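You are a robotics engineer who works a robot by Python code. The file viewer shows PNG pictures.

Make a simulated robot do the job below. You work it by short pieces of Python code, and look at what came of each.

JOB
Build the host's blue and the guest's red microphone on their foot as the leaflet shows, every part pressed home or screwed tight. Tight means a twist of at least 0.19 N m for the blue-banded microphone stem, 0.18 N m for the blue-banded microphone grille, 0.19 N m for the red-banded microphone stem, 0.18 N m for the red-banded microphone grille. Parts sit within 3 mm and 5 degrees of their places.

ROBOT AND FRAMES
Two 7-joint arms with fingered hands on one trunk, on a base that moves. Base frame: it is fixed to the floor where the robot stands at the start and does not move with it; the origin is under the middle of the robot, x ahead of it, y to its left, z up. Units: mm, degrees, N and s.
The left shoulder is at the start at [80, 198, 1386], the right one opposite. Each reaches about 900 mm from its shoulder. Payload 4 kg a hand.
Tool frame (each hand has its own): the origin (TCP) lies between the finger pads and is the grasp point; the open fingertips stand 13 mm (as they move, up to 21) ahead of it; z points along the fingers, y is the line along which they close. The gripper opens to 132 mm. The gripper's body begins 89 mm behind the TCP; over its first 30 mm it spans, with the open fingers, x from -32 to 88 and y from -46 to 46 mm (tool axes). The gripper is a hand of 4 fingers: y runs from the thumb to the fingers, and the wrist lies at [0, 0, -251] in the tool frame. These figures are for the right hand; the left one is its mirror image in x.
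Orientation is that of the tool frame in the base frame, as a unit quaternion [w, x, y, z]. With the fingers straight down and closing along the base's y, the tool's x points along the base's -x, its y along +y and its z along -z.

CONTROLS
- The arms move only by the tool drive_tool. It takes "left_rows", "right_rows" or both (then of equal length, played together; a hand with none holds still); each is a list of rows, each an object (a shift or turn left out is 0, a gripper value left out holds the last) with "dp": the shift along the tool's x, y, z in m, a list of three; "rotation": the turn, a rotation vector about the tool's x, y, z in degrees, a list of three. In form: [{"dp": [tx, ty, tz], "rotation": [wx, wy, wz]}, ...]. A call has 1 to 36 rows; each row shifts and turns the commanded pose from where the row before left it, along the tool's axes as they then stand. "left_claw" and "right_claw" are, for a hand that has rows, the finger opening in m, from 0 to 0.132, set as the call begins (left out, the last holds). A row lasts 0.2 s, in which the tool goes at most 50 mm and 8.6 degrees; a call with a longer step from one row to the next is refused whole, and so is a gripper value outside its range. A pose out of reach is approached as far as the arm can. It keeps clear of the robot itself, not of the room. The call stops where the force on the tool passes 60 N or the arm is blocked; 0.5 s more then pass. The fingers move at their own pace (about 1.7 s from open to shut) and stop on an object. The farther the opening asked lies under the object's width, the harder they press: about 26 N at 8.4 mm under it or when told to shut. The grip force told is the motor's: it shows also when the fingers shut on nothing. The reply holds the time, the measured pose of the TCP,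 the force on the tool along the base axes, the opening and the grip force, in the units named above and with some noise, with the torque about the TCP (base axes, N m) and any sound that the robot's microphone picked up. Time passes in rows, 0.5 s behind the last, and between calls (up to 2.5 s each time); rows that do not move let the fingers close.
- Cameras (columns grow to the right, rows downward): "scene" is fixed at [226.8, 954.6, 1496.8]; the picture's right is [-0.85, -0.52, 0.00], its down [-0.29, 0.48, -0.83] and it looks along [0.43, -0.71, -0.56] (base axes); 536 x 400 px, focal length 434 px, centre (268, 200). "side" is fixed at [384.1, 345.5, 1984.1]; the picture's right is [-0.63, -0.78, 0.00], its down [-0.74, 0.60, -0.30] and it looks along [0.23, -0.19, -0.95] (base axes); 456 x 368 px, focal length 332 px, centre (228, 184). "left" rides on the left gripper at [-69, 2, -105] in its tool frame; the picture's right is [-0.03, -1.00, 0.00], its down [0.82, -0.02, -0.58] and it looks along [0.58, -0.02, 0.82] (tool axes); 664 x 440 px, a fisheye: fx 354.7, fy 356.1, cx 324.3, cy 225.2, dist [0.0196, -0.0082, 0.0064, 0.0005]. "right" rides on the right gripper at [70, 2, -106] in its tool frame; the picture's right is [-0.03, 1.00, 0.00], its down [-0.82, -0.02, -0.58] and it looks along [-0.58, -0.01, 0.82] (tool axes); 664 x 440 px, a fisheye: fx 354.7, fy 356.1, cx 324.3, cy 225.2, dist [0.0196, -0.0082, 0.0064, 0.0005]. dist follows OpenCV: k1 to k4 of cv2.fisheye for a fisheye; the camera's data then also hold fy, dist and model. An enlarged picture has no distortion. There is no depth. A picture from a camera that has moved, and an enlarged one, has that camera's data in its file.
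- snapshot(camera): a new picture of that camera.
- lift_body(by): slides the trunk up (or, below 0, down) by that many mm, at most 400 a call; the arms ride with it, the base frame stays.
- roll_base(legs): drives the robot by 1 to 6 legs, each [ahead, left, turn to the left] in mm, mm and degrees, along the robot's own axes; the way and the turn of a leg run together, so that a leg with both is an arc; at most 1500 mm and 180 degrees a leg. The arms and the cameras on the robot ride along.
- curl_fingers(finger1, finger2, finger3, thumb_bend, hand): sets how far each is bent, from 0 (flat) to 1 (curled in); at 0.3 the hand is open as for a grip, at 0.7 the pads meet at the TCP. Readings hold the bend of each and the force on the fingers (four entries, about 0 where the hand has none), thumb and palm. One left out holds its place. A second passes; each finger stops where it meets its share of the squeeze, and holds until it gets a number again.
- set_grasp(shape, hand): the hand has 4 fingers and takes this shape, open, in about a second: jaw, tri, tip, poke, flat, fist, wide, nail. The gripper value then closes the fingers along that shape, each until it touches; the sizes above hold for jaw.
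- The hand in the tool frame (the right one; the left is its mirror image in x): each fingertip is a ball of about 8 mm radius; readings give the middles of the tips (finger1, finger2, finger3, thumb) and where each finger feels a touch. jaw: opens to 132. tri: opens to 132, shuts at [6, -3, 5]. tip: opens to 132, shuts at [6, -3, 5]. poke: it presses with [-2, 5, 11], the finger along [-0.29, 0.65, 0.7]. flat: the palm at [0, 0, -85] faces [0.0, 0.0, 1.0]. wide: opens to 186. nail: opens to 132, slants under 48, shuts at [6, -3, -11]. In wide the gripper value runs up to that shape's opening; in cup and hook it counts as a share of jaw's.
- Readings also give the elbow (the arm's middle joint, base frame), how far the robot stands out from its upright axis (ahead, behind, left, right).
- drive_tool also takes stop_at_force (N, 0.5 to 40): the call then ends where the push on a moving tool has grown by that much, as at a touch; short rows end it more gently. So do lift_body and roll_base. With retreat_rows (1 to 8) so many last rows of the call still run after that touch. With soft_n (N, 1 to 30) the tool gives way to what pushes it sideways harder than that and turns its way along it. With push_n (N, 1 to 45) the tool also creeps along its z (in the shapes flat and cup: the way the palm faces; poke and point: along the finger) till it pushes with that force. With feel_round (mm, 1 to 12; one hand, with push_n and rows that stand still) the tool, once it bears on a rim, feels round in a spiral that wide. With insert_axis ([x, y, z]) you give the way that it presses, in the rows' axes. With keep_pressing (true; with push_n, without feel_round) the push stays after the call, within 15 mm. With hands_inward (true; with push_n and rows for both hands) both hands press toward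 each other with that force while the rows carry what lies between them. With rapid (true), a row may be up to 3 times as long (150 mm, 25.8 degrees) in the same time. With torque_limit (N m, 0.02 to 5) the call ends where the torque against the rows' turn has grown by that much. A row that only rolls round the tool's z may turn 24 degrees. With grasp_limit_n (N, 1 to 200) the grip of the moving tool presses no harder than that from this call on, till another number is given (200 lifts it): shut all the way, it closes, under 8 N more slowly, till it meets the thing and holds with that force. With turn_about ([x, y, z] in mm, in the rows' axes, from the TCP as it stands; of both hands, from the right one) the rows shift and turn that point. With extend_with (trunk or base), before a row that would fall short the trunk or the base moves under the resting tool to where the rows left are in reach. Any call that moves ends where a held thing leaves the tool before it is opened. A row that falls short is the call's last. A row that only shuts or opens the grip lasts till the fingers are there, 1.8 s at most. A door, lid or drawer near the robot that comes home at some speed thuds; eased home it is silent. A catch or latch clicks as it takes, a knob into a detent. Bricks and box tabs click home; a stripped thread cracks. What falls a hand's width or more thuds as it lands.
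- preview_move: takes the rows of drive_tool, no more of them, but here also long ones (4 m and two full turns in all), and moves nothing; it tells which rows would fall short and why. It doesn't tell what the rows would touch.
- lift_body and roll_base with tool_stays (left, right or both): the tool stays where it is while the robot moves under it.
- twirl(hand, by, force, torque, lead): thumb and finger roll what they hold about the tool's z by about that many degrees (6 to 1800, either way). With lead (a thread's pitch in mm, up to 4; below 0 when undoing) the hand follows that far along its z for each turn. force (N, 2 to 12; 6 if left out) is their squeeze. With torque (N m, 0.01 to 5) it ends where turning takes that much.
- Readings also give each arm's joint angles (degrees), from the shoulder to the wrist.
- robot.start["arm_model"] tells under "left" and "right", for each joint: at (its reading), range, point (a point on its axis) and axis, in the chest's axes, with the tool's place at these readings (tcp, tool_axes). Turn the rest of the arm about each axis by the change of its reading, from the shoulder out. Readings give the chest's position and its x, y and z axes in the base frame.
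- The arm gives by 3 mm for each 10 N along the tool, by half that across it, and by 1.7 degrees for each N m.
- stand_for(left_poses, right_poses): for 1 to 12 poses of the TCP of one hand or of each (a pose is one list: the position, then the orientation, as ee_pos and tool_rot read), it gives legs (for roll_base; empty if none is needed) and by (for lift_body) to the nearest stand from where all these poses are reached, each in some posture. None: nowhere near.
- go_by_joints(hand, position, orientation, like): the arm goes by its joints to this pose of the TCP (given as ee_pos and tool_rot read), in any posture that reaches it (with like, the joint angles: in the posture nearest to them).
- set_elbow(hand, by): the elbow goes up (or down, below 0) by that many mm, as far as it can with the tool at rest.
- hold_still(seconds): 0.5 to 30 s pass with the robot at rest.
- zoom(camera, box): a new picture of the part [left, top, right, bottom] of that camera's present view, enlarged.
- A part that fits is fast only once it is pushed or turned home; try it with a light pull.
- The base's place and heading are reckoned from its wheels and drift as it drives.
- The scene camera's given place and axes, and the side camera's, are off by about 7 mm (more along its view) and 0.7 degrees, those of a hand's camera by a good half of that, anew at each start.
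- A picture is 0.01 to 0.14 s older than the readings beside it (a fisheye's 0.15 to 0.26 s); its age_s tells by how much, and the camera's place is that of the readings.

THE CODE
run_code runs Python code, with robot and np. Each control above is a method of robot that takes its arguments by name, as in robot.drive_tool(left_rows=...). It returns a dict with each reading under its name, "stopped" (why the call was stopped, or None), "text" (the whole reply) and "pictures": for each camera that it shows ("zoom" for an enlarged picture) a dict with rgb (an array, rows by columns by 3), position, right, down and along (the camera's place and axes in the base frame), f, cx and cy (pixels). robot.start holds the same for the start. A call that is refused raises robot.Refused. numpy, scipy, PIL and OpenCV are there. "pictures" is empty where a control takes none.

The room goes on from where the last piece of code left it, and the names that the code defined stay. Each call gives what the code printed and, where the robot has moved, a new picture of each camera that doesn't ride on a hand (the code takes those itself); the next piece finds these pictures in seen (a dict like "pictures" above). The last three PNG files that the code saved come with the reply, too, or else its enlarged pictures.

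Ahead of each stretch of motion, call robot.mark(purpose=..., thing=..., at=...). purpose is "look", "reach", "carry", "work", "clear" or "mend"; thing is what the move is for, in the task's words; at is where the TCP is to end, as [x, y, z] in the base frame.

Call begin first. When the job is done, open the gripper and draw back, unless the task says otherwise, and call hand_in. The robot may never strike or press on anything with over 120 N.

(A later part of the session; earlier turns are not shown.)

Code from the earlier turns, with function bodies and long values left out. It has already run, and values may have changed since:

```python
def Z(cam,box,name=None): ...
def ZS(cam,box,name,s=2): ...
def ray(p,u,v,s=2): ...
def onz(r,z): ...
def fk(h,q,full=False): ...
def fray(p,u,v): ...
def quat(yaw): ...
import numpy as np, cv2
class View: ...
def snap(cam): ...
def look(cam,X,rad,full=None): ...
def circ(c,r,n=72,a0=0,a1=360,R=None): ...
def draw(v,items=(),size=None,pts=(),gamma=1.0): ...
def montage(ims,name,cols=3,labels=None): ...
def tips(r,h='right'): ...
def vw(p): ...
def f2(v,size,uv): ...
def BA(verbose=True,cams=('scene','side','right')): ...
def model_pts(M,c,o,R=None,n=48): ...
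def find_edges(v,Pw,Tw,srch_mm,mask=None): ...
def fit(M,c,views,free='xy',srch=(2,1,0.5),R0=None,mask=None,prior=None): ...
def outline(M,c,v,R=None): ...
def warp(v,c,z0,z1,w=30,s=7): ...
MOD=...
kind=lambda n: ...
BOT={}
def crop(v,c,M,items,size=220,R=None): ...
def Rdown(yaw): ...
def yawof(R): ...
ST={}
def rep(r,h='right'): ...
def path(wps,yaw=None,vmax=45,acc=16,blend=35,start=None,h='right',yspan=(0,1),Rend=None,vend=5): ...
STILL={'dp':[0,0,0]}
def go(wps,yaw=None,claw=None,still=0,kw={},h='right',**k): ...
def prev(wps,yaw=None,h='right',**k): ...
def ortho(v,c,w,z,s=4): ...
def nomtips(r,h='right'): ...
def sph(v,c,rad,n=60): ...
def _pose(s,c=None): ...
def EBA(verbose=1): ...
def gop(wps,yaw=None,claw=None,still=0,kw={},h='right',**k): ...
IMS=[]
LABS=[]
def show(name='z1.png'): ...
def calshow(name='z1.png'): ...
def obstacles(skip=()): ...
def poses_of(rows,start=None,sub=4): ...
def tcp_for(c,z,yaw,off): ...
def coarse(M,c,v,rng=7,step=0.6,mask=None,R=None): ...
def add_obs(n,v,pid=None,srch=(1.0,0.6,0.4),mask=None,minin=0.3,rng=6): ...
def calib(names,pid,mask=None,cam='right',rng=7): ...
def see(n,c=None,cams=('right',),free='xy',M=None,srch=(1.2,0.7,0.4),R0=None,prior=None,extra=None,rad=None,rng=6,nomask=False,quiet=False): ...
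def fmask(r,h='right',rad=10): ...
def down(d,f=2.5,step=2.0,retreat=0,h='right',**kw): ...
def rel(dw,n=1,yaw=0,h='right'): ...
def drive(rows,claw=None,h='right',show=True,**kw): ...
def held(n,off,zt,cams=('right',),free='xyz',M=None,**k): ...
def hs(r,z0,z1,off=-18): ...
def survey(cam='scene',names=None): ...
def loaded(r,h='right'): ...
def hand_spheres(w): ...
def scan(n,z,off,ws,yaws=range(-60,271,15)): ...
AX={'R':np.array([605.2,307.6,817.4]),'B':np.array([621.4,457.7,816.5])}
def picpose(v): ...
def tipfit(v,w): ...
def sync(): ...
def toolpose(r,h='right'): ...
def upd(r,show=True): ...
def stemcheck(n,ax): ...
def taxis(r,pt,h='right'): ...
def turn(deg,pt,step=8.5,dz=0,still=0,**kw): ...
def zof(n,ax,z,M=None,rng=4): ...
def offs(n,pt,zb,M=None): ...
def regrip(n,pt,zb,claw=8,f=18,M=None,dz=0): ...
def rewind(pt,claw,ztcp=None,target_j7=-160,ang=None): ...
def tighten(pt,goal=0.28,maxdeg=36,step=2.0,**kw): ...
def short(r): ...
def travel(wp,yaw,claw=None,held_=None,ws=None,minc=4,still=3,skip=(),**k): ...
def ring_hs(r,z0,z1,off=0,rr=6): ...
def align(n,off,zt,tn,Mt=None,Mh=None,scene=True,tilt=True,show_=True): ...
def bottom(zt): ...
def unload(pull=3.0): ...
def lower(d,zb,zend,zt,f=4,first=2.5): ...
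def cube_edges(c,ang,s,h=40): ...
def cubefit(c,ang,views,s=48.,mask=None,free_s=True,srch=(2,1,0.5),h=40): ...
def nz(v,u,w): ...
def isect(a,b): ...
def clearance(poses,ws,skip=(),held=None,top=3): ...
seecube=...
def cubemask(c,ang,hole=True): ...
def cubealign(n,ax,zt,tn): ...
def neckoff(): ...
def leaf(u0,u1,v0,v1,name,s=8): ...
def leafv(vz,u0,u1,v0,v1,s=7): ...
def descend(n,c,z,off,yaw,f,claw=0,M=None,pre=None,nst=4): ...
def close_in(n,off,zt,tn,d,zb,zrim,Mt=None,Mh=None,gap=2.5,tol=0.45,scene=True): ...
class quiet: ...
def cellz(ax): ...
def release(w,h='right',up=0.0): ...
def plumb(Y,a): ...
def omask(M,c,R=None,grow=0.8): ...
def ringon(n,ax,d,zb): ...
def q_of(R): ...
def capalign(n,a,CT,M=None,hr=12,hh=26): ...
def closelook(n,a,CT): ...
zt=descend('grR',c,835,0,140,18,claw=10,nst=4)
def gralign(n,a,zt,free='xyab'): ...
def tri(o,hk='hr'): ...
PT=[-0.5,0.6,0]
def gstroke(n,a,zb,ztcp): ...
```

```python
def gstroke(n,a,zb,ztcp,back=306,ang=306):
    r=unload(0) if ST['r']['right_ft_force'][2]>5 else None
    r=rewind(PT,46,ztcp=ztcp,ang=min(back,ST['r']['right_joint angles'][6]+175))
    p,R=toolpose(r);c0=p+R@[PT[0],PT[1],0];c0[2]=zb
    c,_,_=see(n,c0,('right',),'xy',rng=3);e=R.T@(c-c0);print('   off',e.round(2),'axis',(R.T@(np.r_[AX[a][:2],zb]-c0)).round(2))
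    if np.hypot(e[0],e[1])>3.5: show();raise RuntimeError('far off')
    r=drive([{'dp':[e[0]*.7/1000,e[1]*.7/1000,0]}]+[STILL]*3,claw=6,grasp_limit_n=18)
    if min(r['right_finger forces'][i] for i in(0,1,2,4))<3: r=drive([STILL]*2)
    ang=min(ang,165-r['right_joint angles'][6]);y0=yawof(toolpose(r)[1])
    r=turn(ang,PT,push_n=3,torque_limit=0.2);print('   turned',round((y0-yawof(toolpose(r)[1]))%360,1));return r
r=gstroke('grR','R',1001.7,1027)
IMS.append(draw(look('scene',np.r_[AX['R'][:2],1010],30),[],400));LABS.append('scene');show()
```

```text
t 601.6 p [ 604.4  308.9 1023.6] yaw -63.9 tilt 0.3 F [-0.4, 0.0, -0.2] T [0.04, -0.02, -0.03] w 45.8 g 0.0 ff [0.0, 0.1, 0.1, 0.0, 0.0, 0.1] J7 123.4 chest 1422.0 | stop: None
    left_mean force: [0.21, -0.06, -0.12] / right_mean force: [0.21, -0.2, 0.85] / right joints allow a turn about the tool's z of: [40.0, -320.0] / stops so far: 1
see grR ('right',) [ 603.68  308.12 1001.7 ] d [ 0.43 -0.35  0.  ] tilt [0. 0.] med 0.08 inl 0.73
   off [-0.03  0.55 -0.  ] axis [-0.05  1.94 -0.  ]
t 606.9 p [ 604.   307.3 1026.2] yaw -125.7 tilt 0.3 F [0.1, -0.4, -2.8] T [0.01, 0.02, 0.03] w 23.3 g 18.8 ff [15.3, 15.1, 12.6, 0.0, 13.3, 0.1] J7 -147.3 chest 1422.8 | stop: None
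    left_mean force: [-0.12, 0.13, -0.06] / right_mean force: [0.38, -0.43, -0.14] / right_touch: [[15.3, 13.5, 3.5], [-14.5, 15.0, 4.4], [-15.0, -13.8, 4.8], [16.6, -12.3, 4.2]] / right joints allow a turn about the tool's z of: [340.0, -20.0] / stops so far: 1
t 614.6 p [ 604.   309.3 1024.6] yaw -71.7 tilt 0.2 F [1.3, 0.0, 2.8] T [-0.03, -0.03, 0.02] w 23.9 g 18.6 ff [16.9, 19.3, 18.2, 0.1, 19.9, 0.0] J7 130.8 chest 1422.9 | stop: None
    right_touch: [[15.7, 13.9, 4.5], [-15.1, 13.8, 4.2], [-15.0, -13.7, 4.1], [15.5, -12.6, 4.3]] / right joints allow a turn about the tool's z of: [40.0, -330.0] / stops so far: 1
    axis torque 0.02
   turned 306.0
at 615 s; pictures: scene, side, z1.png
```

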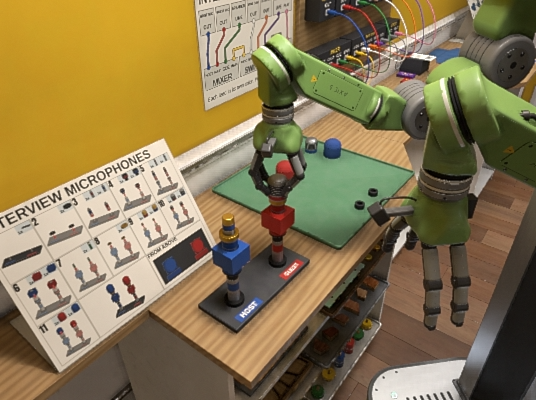

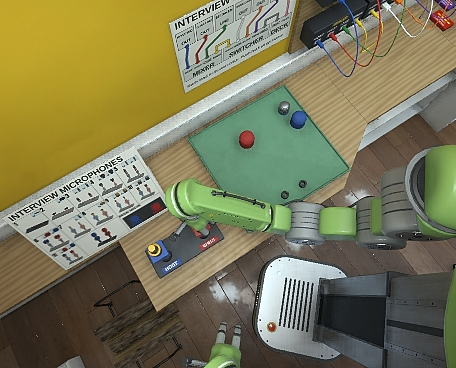

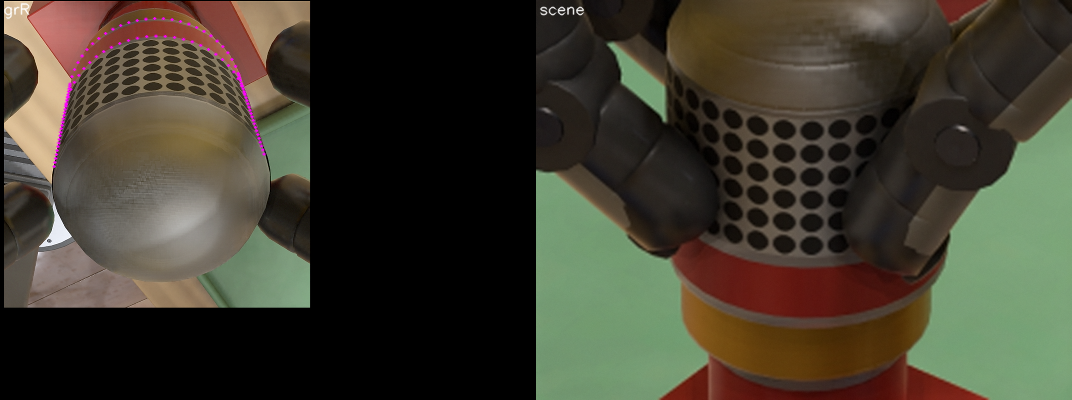

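```python
r=gstroke('grR','R',1001.5,1027)
IMS.append(draw(look('scene',np.r_[AX['R'][:2],1010],30),[],400));LABS.append('scene');show()
```

```text
t 617.0 p [ 602.3  308.9 1021.5] yaw -71.4 tilt 0.2 F [0.1, -0.7, -0.2] T [0.0, 0.0, -0.04] w 45.7 g 0.0 ff [0.0, 0.0, 0.0, 0.1, 0.1, 0.1] J7 130.9 chest 1422.9 | stop: None
    left_mean force: [-0.07, 0.07, -0.02] / right_mean force: [0.29, -0.08, 0.97] / right joints allow a turn about the tool's z of: [40.0, -330.0] / stops so far: 1
see grR ('right',) [ 605.    309.37 1001.5 ] d [0.06 0.11 0.  ] tilt [0. 0.] med 0.04 inl 0.76
   off [ 0.12 -0.02 -0.  ] axis [-1.67  1.02  0.01]
t 621.9 p [ 603.9  308.7 1027.1] yaw -125.9 tilt 0.3 F [-0.4, -0.5, -1.0] T [0.01, 0.01, 0.0] w 21.4 g 18.1 ff [15.4, 15.7, 15.0, 0.0, 14.1, 0.1] J7 -146.6 chest 1419.7 | stop: None
    left_mean force: [0.1, 0.09, 0.11] / right_mean force: [-0.16, -0.24, -0.02] / right_touch: [[15.6, 14.2, 4.0], [-15.2, 14.5, 4.5], [-15.3, -13.9, 5.1], [16.5, -11.2, 4.3]] / right joints allow a turn about the tool's z of: [340.0, -20.0] / stops so far: 1
t 629.7 p [ 603.8  308.6 1025.8] yaw -31.8 tilt 0.4 F [-0.9, -0.2, 0.2] T [-0.03, -0.05, -0.05] w 21.8 g 18.2 ff [17.6, 19.7, 19.9, 0.1, 19.8, 0.0] J7 91.9 chest 1419.7 | stop: stopped in row 33 (right hand): the torque grew by the amount asked; the commanded pose is now the measured one
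    right_touch: [[15.1, 13.3, 3.7], [-14.5, 15.0, 4.3], [-14.9, -14.0, 4.1], [14.9, -13.2, 3.5]] / right joints allow a turn about the tool's z of: [80.0, -290.0] / stops so far: 1 / stopped in row 33 (right hand): the torque grew by the amount asked; the commanded pose is now the measured one
    axis torque -0.05
   turned 266.0
at 630 s; pictures: scene, side, z1.png
```

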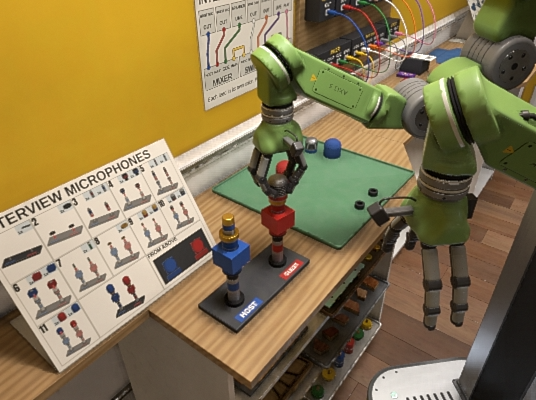

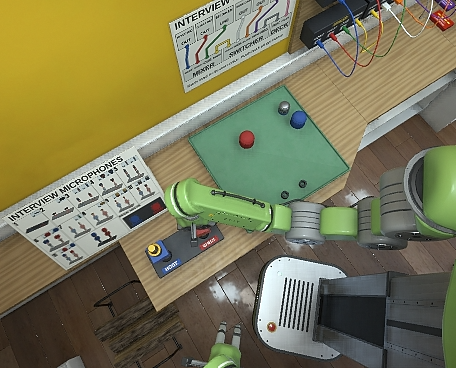

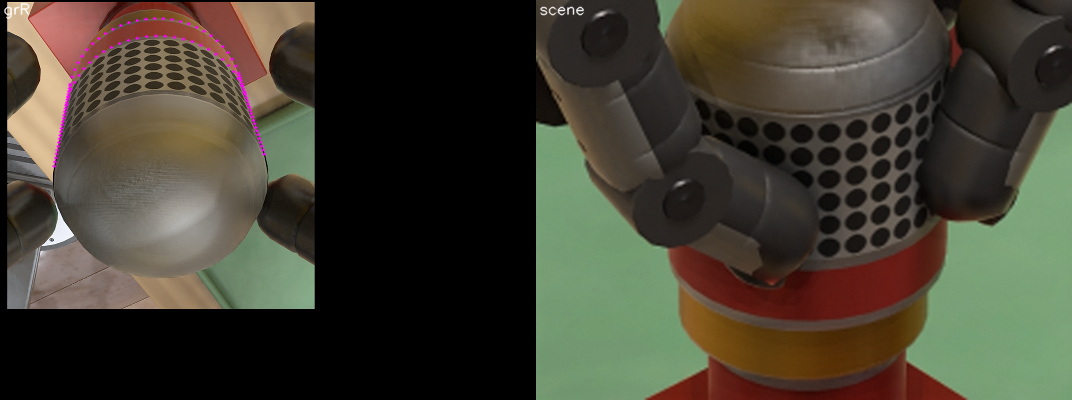

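```python
r=tighten(PT,goal=0.24,maxdeg=30,step=1.5)
print([taxis(upd(robot.hold_still(seconds=0.5),False),PT) for _ in range(2)])
```

```text
torque now [-0.07, -0.07]
t 635.9 p [ 605.   308.  1024.7] yaw -61.5 tilt 0.5 F [-0.8, -0.1, 1.4] T [-0.01, 0.0, 0.08] w 21.6 g 18.1 ff [19.5, 19.3, 22.0, 0.1, 19.9, 0.1] J7 120.7 chest 1424.1 | stop: None
    right_touch: [[15.5, 13.1, 4.2], [-14.7, 13.9, 4.0], [-14.6, -13.8, 4.2], [14.6, -13.3, 4.2]] / right joints allow a turn about the tool's z of: [50.0, -320.0] / stops so far: 1
    axis torque 0.08
    turned 29.7
[0.08, 0.051]
at 637 s; pictures: scene, side
```

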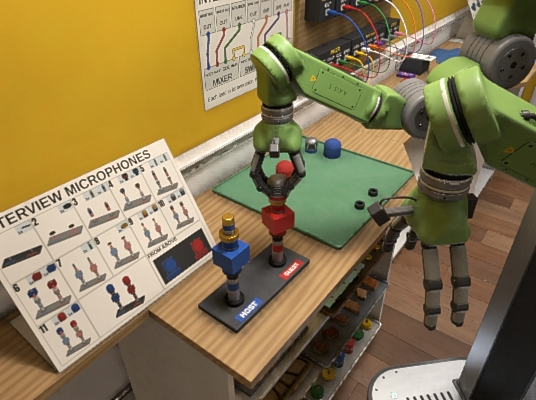

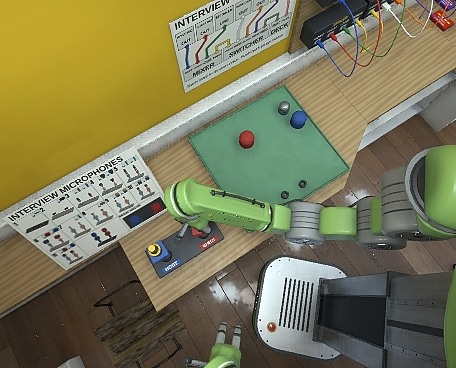

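```python
IMS.clear();LABS.clear()
c1,a1=seecube('cuber',BOT['cuber'],83.6,cams=('scene',))
IMS.append(draw(look('scene',np.r_[AX['R'][:2],1010],30),[],400));LABS.append('scene')
IMS.append(draw(look('scene',np.r_[AX['R'][:2],880],60),[],400));LABS.append('scene');show()
```

```text
cube cuber hole [603.69 308.55 926.2 ] 0.49 edges [603.24 309.18 926.2 ] angle 82.45 med 0.04
at 637 s; pictures: z1.png
```

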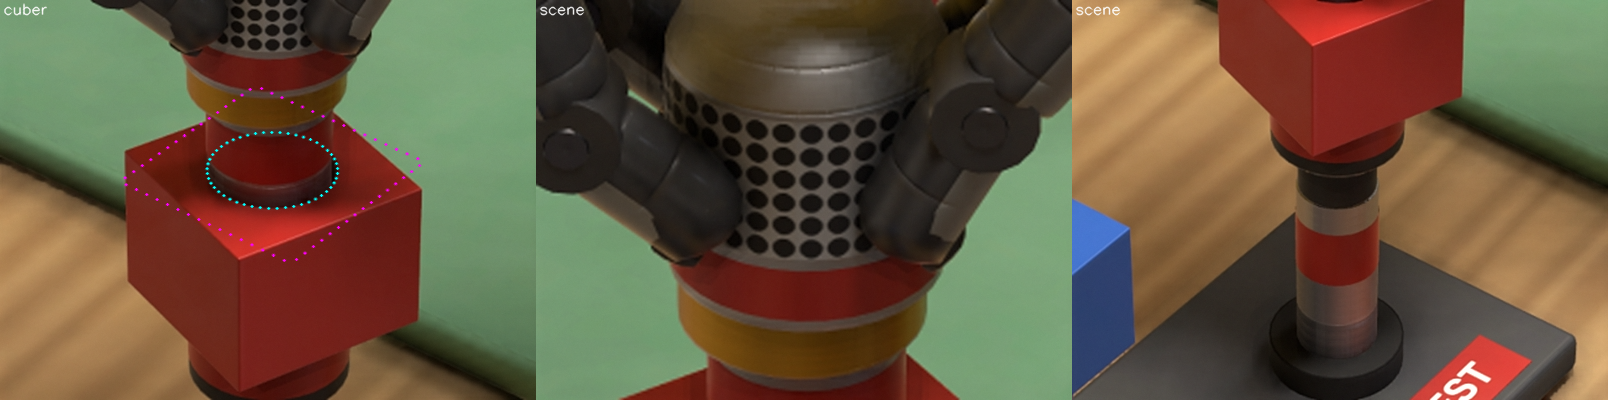

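```python
IMS.clear();LABS.clear()
for a0 in (70,64,58):
    seecube('cuber',BOT['cuber'],a0,cams=('scene',))
seecube('cubeb',BOT['cubeb'],83.6,cams=('scene',))
for z in (915,885,840):
    IMS.append(draw(look('scene',np.r_[AX['R'][:2],z],25),[],330));LABS.append('scene %d'%z)
show()
```

```text
cube cuber hole [603.72 308.56 926.2 ] 0.47 edges [603.64 308.78 926.2 ] angle 63.69 med 0.02
cube cuber hole [603.7  308.55 926.2 ] 0.53 edges [603.63 308.75 926.2 ] angle 63.67 med 0.01
cube cuber hole [603.73 308.55 926.2 ] 0.53 edges [603.65 308.77 926.2 ] angle 63.68 med 0.01
cube cubeb hole [620.62 455.62 925.5 ] 0.65 edges [620.6  455.62 925.5 ] angle 84.02 med 0.04
at 637 s; pictures: none, as the robot has not moved
```

```python
IMS.clear();LABS.clear()
for z in (915,885,840):
    IMS.append(draw(look('scene',np.r_[AX['R'][:2],z],25),[],330));LABS.append('R %d'%z)
for z in (915,885,840):
    IMS.append(draw(look('scene',np.r_[AX['B'][:2],z],25),[],330));LABS.append('B %d'%z)
show()
print(ST['r']['text'])
```

```text
t: 636.9
left_ee_pos: [276.5, 467.0, 1063.7]
left_tool_rot: [0.0, -0.343, 0.939, 0.001]
left_ft_force: [-0.3, 0.2, 0.8]
left_mean force: [0.27, -0.06, -0.29]
left_wrist_torque: [0.02, 0.0, -0.03]
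left_width: 131.9
left_grasp_force: 0.0
left_shape: jaw
left_bend: [0.3, 0.3, 0.3, 0.3]
left_finger forces: [0.0, 0.1, 0.0, 0.0, 0.0, 0.1]
left_fingertips: [[-18.4, 74.2, 5.4], [17.9, 73.3, 4.9], [18.0, -74.2, 4.1], [-17.8, -73.8, 4.7]]
left_joint angles: [-7.1, -56.0, 89.9, 82.8, 110.1, 159.1, -152.7]
left_elbow: [33.0, 307.9, 1208.7]
right_ee_pos: [602.8, 310.2, 1024.3]
right_tool_rot: [-0.002, 0.511, 0.86, -0.004]
right_ft_force: [-0.3, 0.2, 1.8]
right_mean force: [0.14, -0.81, 1.89]
right_wrist_torque: [-0.01, 0.0, 0.05]
right_width: 21.6
right_grasp_force: 17.7
right_shape: tip
right_bend: [0.65, 0.65, 0.65, 0.64]
right_finger forces: [19.7, 19.4, 21.8, 0.1, 19.7, 0.0]
right_fingertips: [[18.2, 16.8, 3.3], [-18.1, 18.0, 4.1], [-17.7, -17.6, 3.8], [18.9, -16.7, 4.1]]
right_touch: [[14.6, 13.3, 4.1], [-15.0, 13.9, 4.3], [-15.3, -13.7, 4.4], [15.1, -12.9, 3.7]]
right_joint angles: [-4.3, -3.3, 50.0, 71.3, 104.7, 165.1, 120.7]
right_elbow: [398.4, 111.2, 1166.0]
trunk travel left (down, up): [-833.0, 7.0]
robot x, y, heading: [110.8, 113.7, 40.0]
stands out: [565.0, 275.0, 275.0, 275.0]
chest position: [114.4, 115.4, 1424.0]
chest axes: [[0.7644, 0.6447, -0.0013], [-0.6447, 0.7644, 0.0], [0.001, 0.0008, 1.0]]
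stops so far: 1
at 637 s; pictures: z1.png
```

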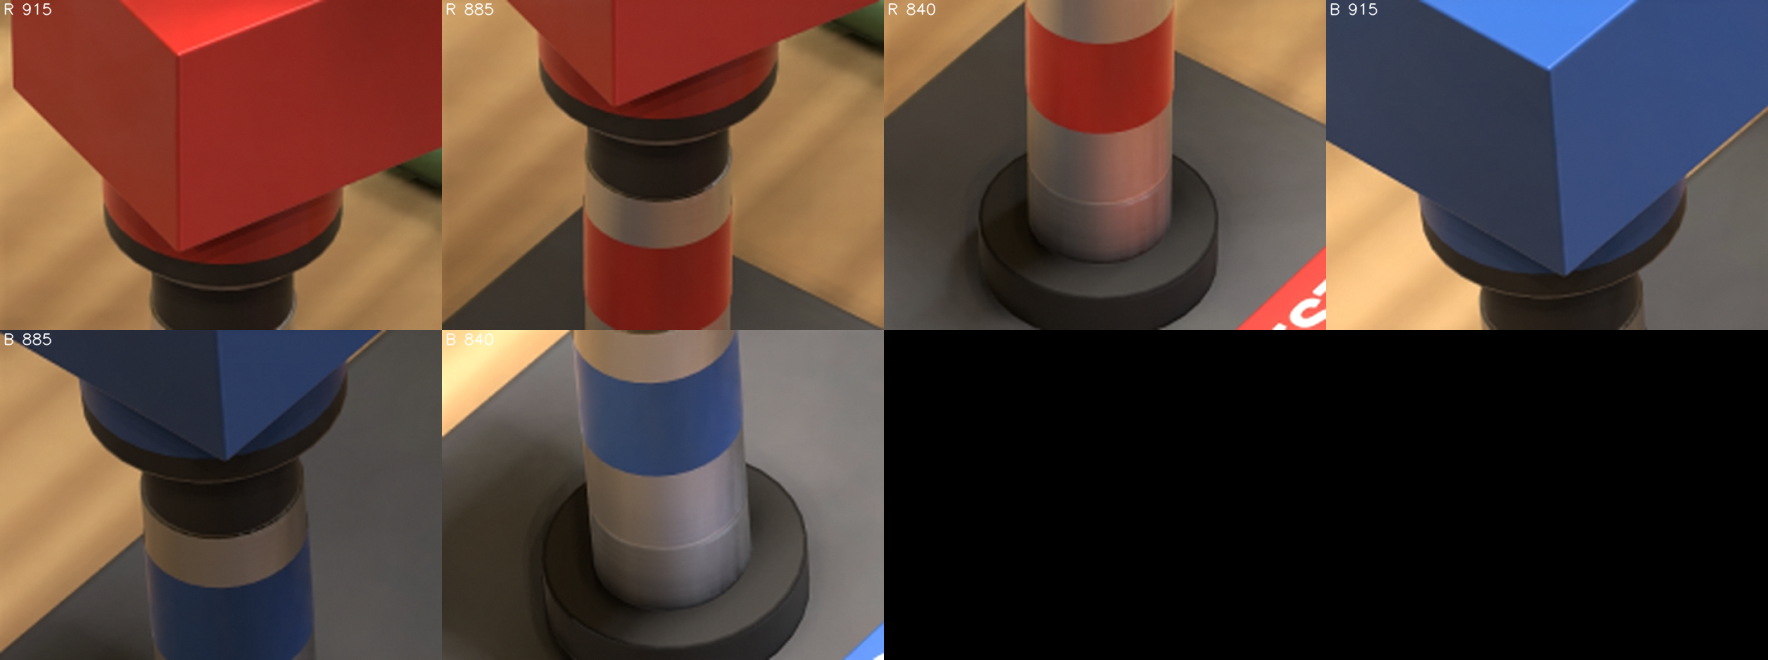

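```python
import os,glob
fs=sorted(glob.glob('*.png'),key=os.path.getmtime)
print(os.getcwd(),len(fs));print(fs[-70:])
```

```text
/workdir/runs/start0 3
['z3.png', 'z2.png', 'z1.png']
at 637 s; pictures: none, as the robot has not moved
```

```python
def cubeang(n,a0):
    with quiet(): c1,a=seecube(n,BOT[n],a0,cams=('scene',))
    IMS.pop();LABS.pop();return a
def strip():
    out=[]
    for z,rad in ((1022,26),(905,22),(862,20)):
        ims=[np.array(draw(look('scene',np.r_[AX['R'][:2],z],rad),[],400)).astype(float) for _ in range(3)]
        out.append(np.mean(ims,0).astype(np.uint8))
    return out
IMS.clear();LABS.clear()
S=[strip()];A=[cubeang('cuber',63.7)]
for i in range(2):
    r=turn(5,PT,step=1.25,torque_limit=0.2)
    A.append(cubeang('cuber',A[-1]-2));S.append(strip());print('cube',A)
from PIL import Image
Image.fromarray(np.vstack([np.hstack(s) for s in S])).save('z2.png')
```

```text
cube cuber hole [603.68 308.54 926.2 ] 0.47 edges [603.64 308.76 926.2 ] angle 63.66 med 0.01
t 638.2 p [ 603.9  307.9 1024.7] yaw -66.5 tilt 0.3 F [1.4, 1.9, 1.5] T [0.03, 0.01, 0.09] w 21.6 g 18.6 ff [20.5, 19.5, 21.1, 0.0, 19.5, 0.1] J7 128.0 chest 1425.8 | stop: None
    right_touch: [[15.7, 13.2, 4.5], [-15.5, 14.6, 4.8], [-14.7, -14.2, 3.3], [15.5, -13.3, 4.1]] / right joints allow a turn about the tool's z of: [40.0, -330.0] / stops so far: 1
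    axis torque 0.088
cube cuber hole [603.66 308.4  926.2 ] 0.51 edges [603.52 308.57 926.2 ] angle 62.09 med 0.03
cube [np.float64(63.66206759906076), np.float64(62.09169766479395)]
t 639.5 p [ 604.   309.1 1026.9] yaw -71.7 tilt 0.1 F [0.7, -1.0, 0.6] T [-0.04, 0.01, 0.08] w 21.6 g 18.1 ff [19.5, 19.5, 21.7, 0.1, 19.8, 0.1] J7 132.3 chest 1426.0 | stop: None
    right_touch: [[15.4, 12.9, 4.5], [-15.3, 13.9, 3.9], [-15.1, -14.1, 4.4], [15.4, -13.2, 3.7]] / right joints allow a turn about the tool's z of: [40.0, -330.0] / stops so far: 1
    axis torque 0.081
cube cuber hole [603.71 308.54 926.2 ] 0.51 edges [603.64 308.74 926.2 ] angle 60.86 med 0.02
cube [np.float64(63.66206759906076), np.float64(62.09169766479395), np.float64(60.85867985920766)]
at 639 s; pictures: scene, side, z2.png
```

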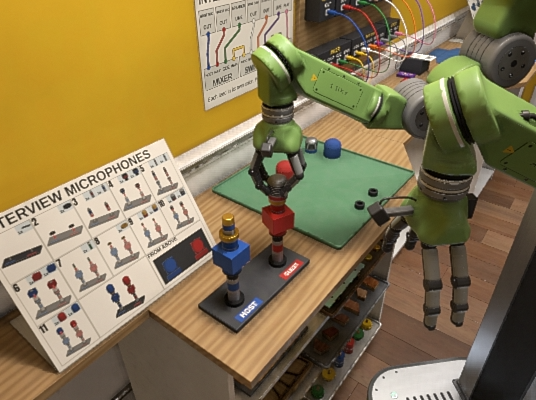

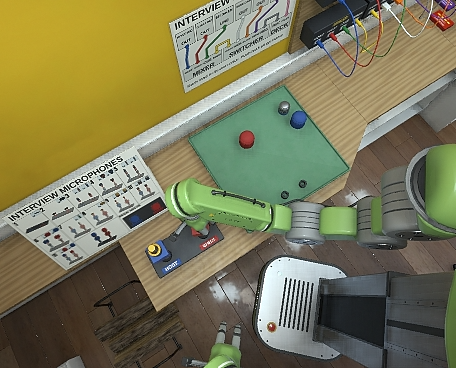

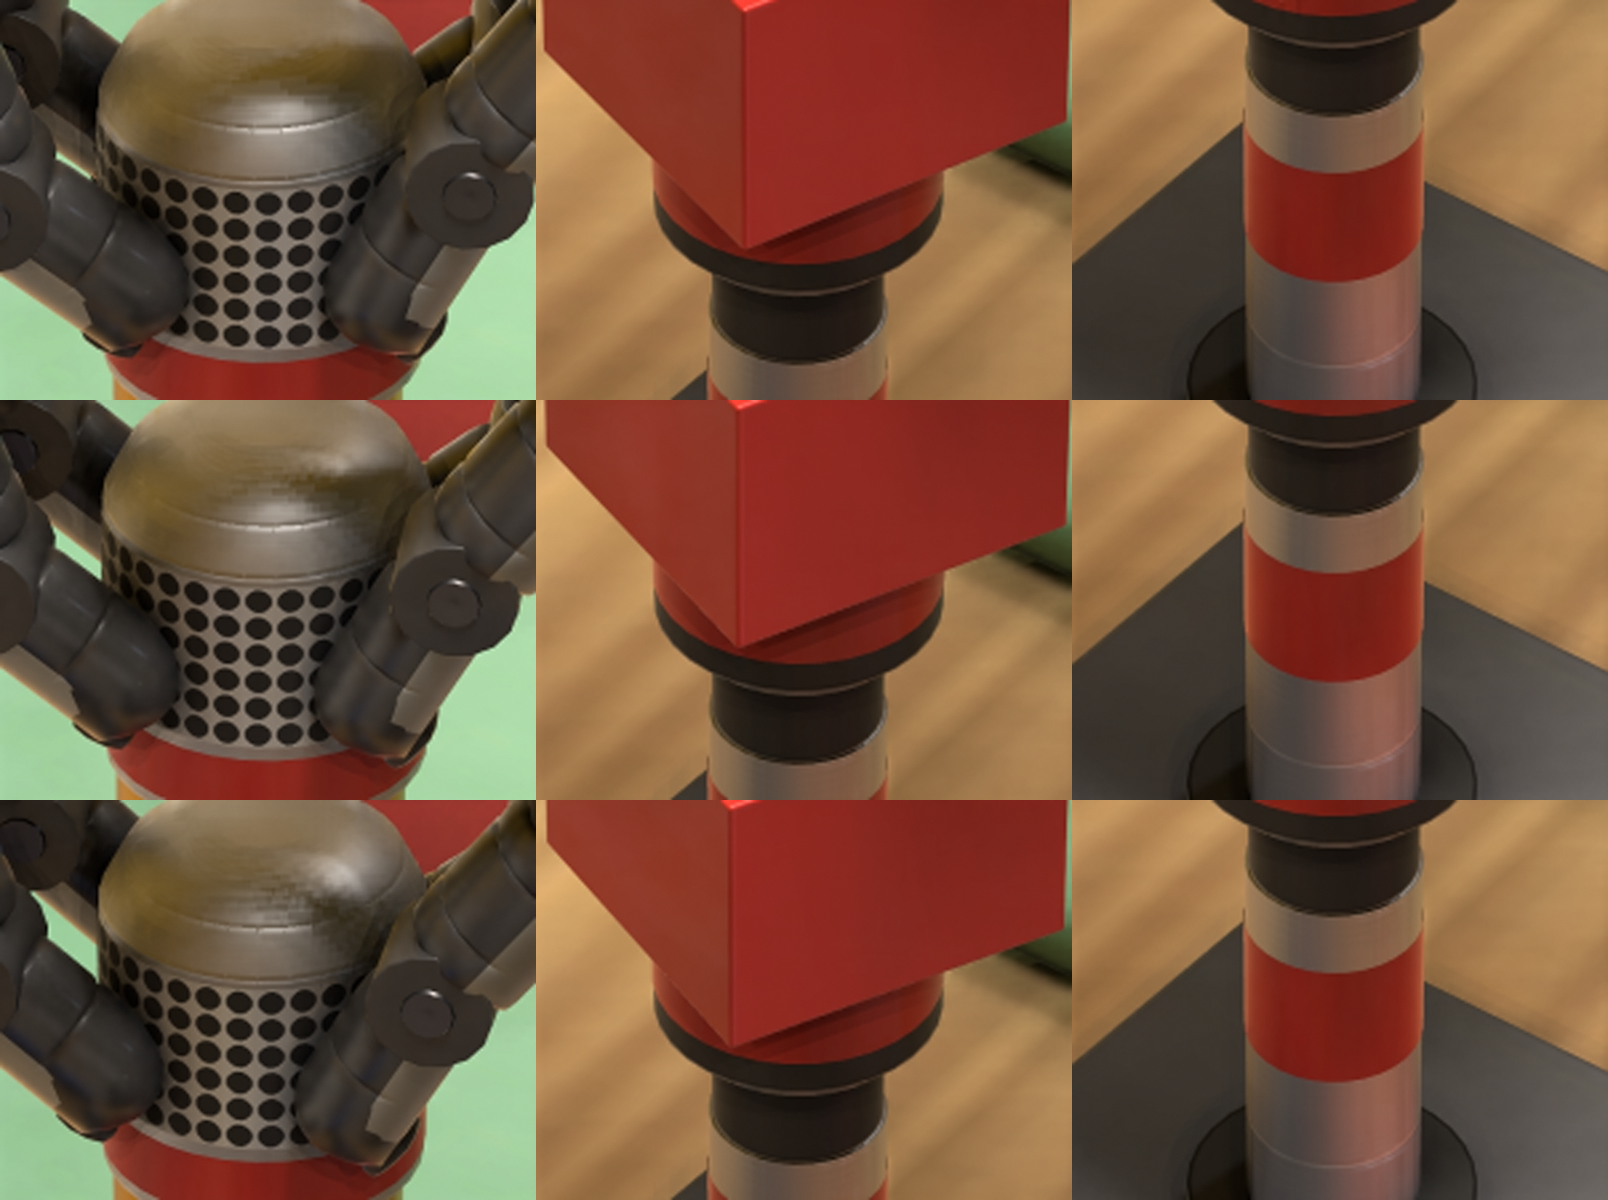

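```python
ts=[]
for i in range(6):
    r=upd(robot.hold_still(seconds=0.5),False);ts.append(taxis(r,PT))
print(ts,np.mean(ts));print(cubeang('cuber',60.8))
IMS.clear();LABS.clear()
IMS.append(draw(look('right',np.r_[AX['R'][:2],995],34),[],600));LABS.append('hand')
IMS.append(draw(look('scene',np.r_[AX['R'][:2],997],22),[],600));LABS.append('scene');show()
```

```text
[0.07, 0.081, 0.071, 0.07, 0.071, 0.061] 0.07066666666666667
cube cuber hole [603.69 308.6  926.2 ] 0.51 edges [603.77 308.83 926.2 ] angle 60.81 med 0.04
60.81074071222735
at 643 s; pictures: scene, side, z1.png
```

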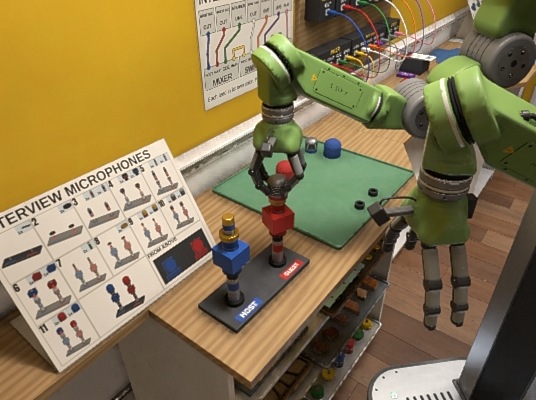

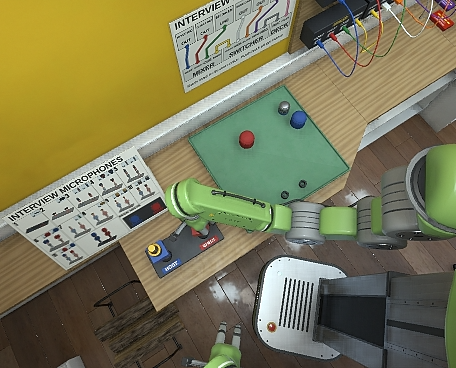

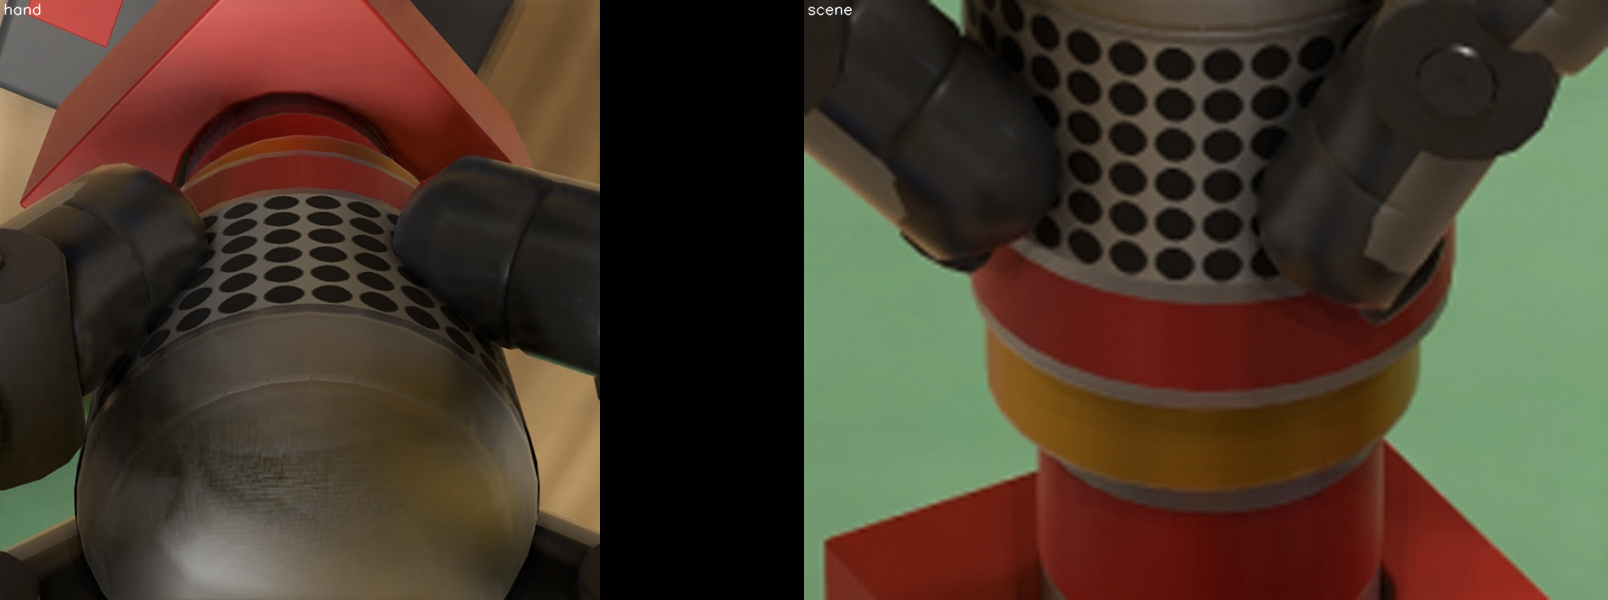

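```python
def shots(a='R',k=4):
    out={}
    for nm,cam,z,rad in (('body','right',983,24),('cup','scene',905,22),('stem','scene',870,22),('foot','scene',835,22),('band','scene',990,22)):
        vs=[look(cam,np.r_[AX[a][:2],z],rad) for _ in range(k)]
        out[nm]=(np.mean([np.array(draw(v,[],500)).astype(float) for v in vs],0),vs[0])
    return out
s0=shots();a0=cubeang('cuber',60.8)
r=drive([STILL]*5,push_n=25,keep_pressing=True)
r=turn(4,PT,step=1.0,push_n=25,torque_limit=0.2,keep_pressing=True)
ts=[taxis(upd(robot.hold_still(seconds=0.5),False),PT) for _ in range(2)];print(ts,ST['r']['right_mean force'])
s1=shots();a1=cubeang('cuber',a0-1);print(a0,a1)
def en(im):
    g=im.mean(2);import scipy.ndimage as ni
    h=ni.gaussian_filter(g,1.0)-ni.gaussian_filter(g,6);return np.clip(128+h*14,0,255).astype(np.uint8)
Image.fromarray(np.vstack([np.hstack([s[k][0].astype(np.uint8) for k in ('body','cup','stem')]) for s in (s0,s1)])).save('z1.png')
Image.fromarray(np.vstack([np.hstack([en(s[k][0]) for k in ('body','cup','stem')]) for s in (s0,s1)])).save('z2.png')
```

```text
cube cuber hole [603.7  308.61 926.2 ] 0.53 edges [603.75 308.81 926.2 ] angle 60.79 med 0.05
t 643.8 p [ 604.1  308.8 1024.3] yaw -71.8 tilt 0.6 F [-1.5, -6.3, 24.3] T [-0.12, 0.11, 0.05] w 22.8 g 18.2 ff [20.9, 21.6, 23.3, 0.0, 17.8, 0.0] J7 133.6 chest 1425.8 | stop: None
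    left_mean force: [-0.05, -0.13, -0.35] / right_mean force: [-0.47, -4.36, 18.64] / right_touch: [[14.9, 13.0, 2.6], [-14.9, 14.1, 3.8], [-15.2, -14.0, 3.9], [16.1, -11.6, 3.5]] / right joints allow a turn about the tool's z of: [40.0, -330.0] / stops so far: 1
t 645.6 p [ 604.2  310.  1024.8] yaw -75.9 tilt 0.4 F [-1.5, -5.7, 24.4] T [-0.11, 0.08, 0.12] w 22.9 g 18.0 ff [21.5, 21.5, 24.3, 0.1, 18.3, 0.0] J7 136.6 chest 1425.7 | stop: None
    right_touch: [[14.7, 13.2, 2.6], [-15.4, 14.2, 4.5], [-14.6, -14.0, 4.9], [15.5, -11.4, 4.0]] / right joints allow a turn about the tool's z of: [30.0, -340.0] / stops so far: 1
    axis torque 0.125
[0.054, 0.054] [-1.39, -5.24, 23.85]
cube cuber hole [603.79 308.8  926.2 ] 0.57 edges [603.76 308.89 926.2 ] angle 59.43 med 0.05
60.793639315339675 59.42864471047782
at 647 s; pictures: scene, side, z1.png, z2.png
```

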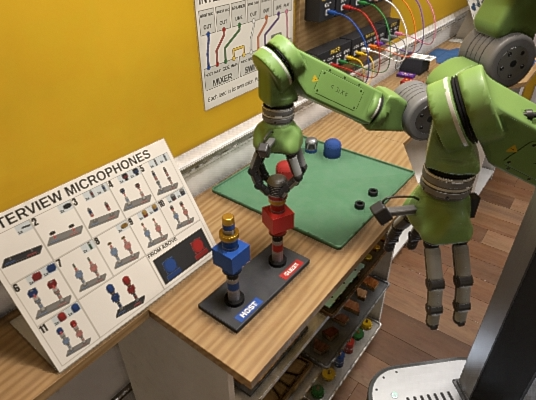

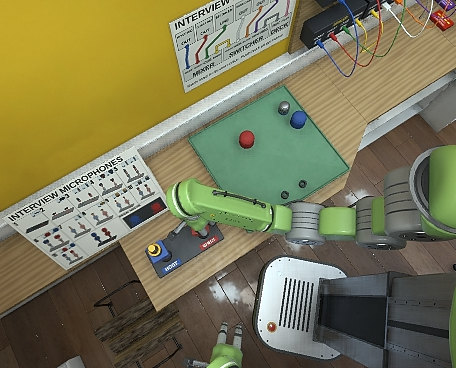

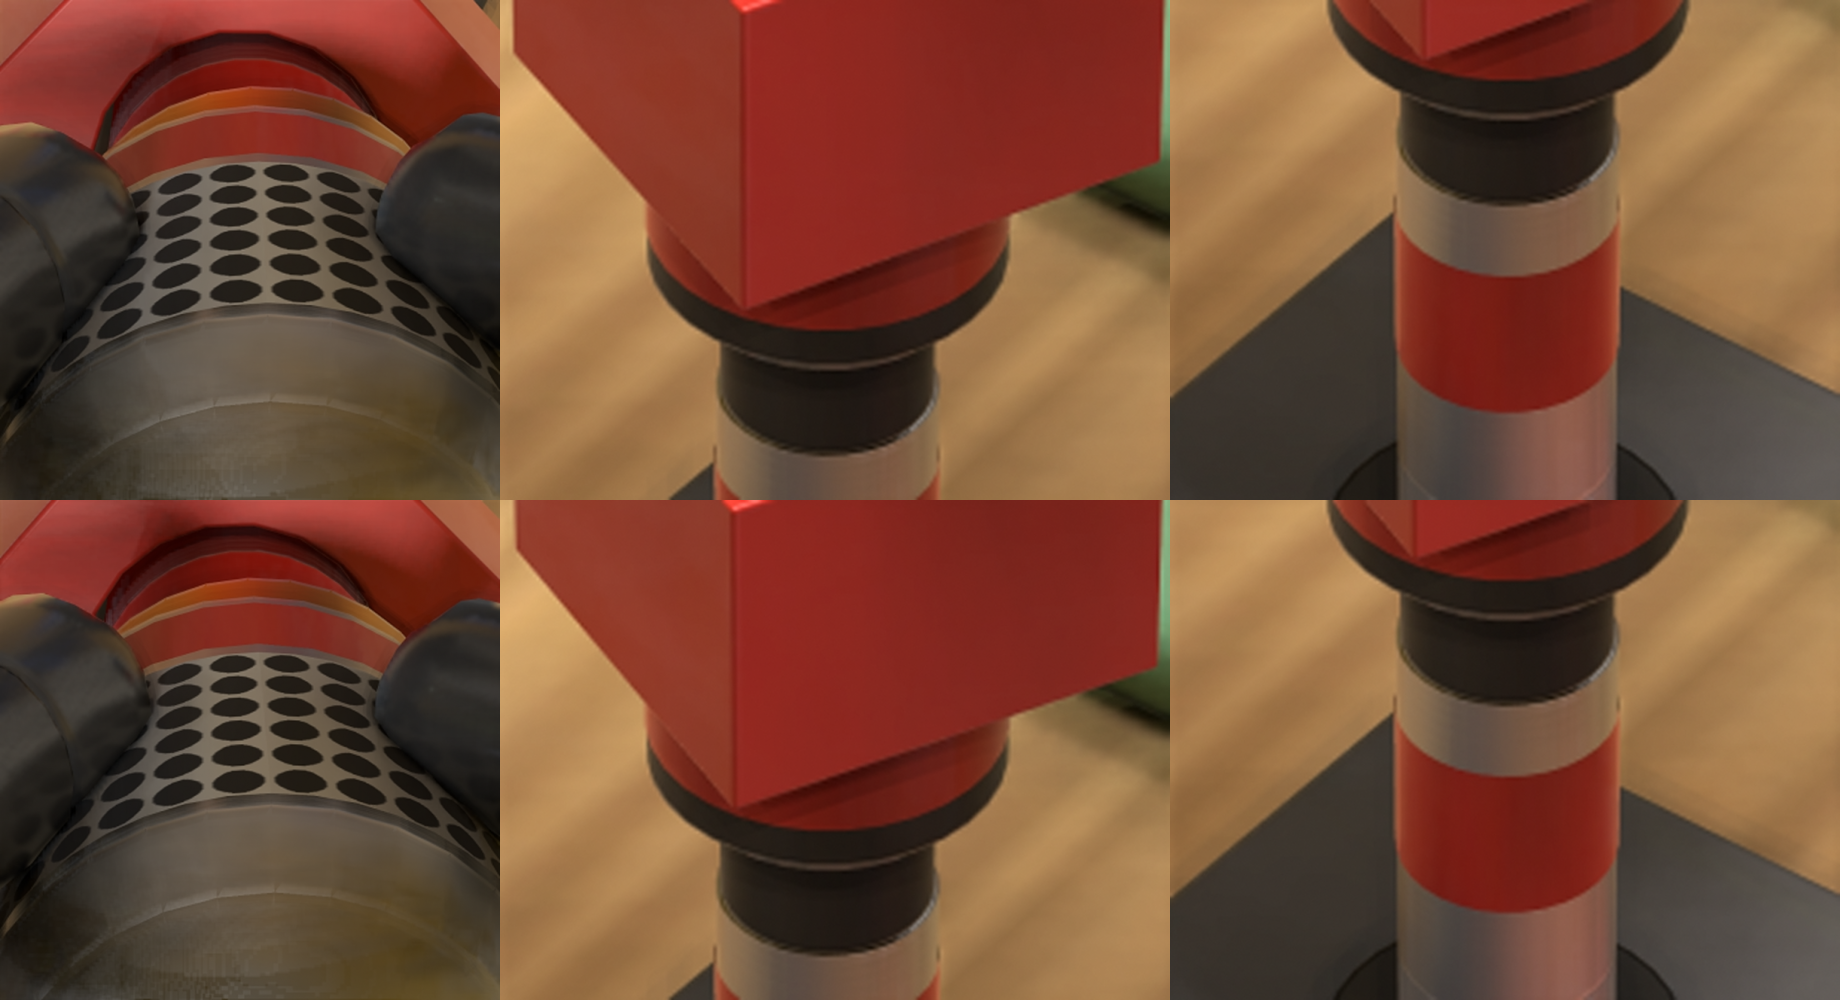

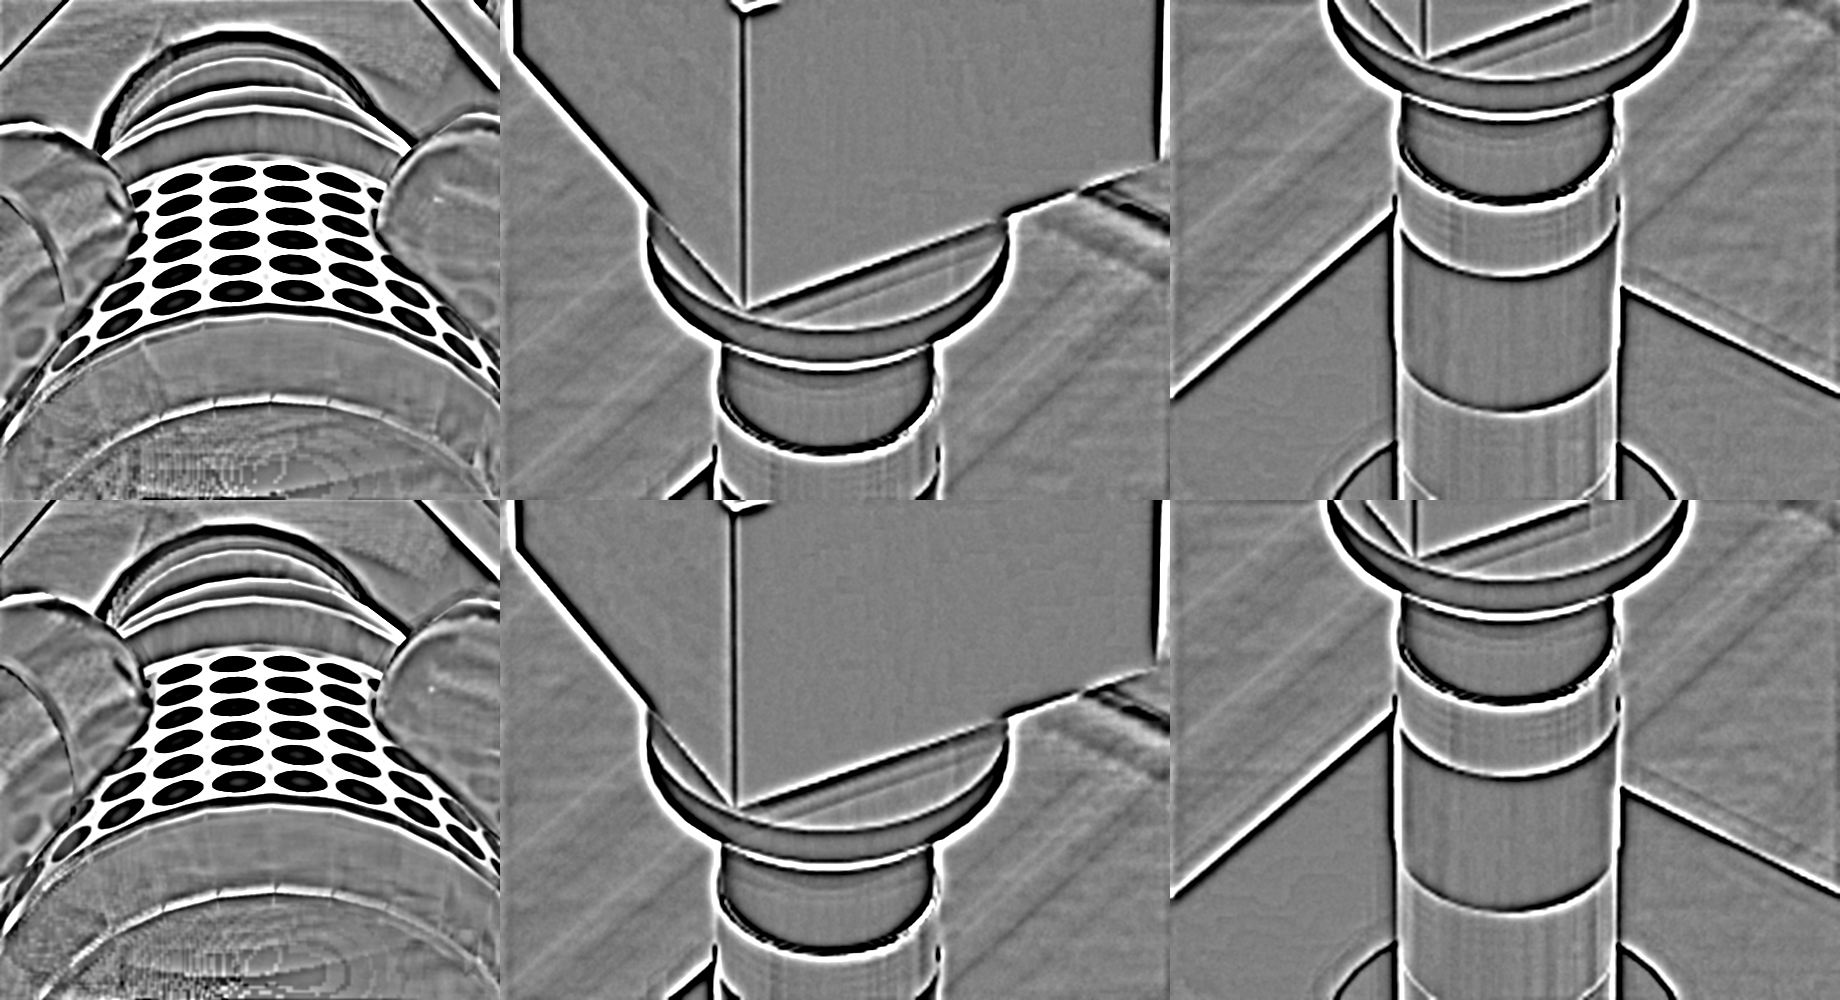

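```python
v=s0['body'][1];print(type(v),[a for a in dir(v) if not a.startswith('__')],s0['body'][0].shape,s0['cup'][0].shape)
print({k:(x.shape if hasattr(x,'shape') else type(x)) for k,x in vars(v).items()})
print(MOD['clip'],MOD['body'],MOD['stem'],MOD['cube'])
```

```text
<class 'View'> ['R', 'cam', 'cx', 'cy', 'dist', 'f', 'fy', 'onz', 'pos', 'pose', 'proj', 'ray', 'rays', 'rgb'] (500, 500, 3) (500, 670, 3)
{'cam': <class 'str'>, 'rgb': (664, 664, 3), 'pos': (3,), 'R': (3, 3), 'f': <class 'float'>, 'fy': <class 'float'>, 'cx': <class 'float'>, 'cy': <class 'float'>, 'dist': <class 'NoneType'>}
{'seg': [(0, 11.6, 0, 19.7), (15.4, 19.8, 19.7, 40)], 'occ': [(0, 16, 18, 22)], 'circ': [(11.6, 0), (19.8, 24.3), (19.8, 35), (19.8, 40), (15.4, 40)], 'h': 40, 'piv': 30} {'seg': [(0, 14.9, 0, 84.5), (7.6, 11.4, 84.5, 105)], 'occ': [], 'circ': [(14.9, 0.3), (14.9, 65.3), (14.9, 79.8), (14.9, 84.3), (11.3, 105), (7.7, 105)], 'h': 105, 'piv': 72} {'seg': [(0, 12.4, 0, 59.5), (0, 6.8, 59.5, 73)], 'circ': [(12.4, 0), (12.4, 30), (12.4, 50), (12.4, 59.3), (5.5, 74)], 'h': 74, 'piv': 45} {'seg': [], 'occ': [(15.5, 24, 0, 40)], 'circ': [(15.5, 40), (15.5, 0)], 'h': 40}
at 647 s; pictures: none, as the robot has not moved
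```

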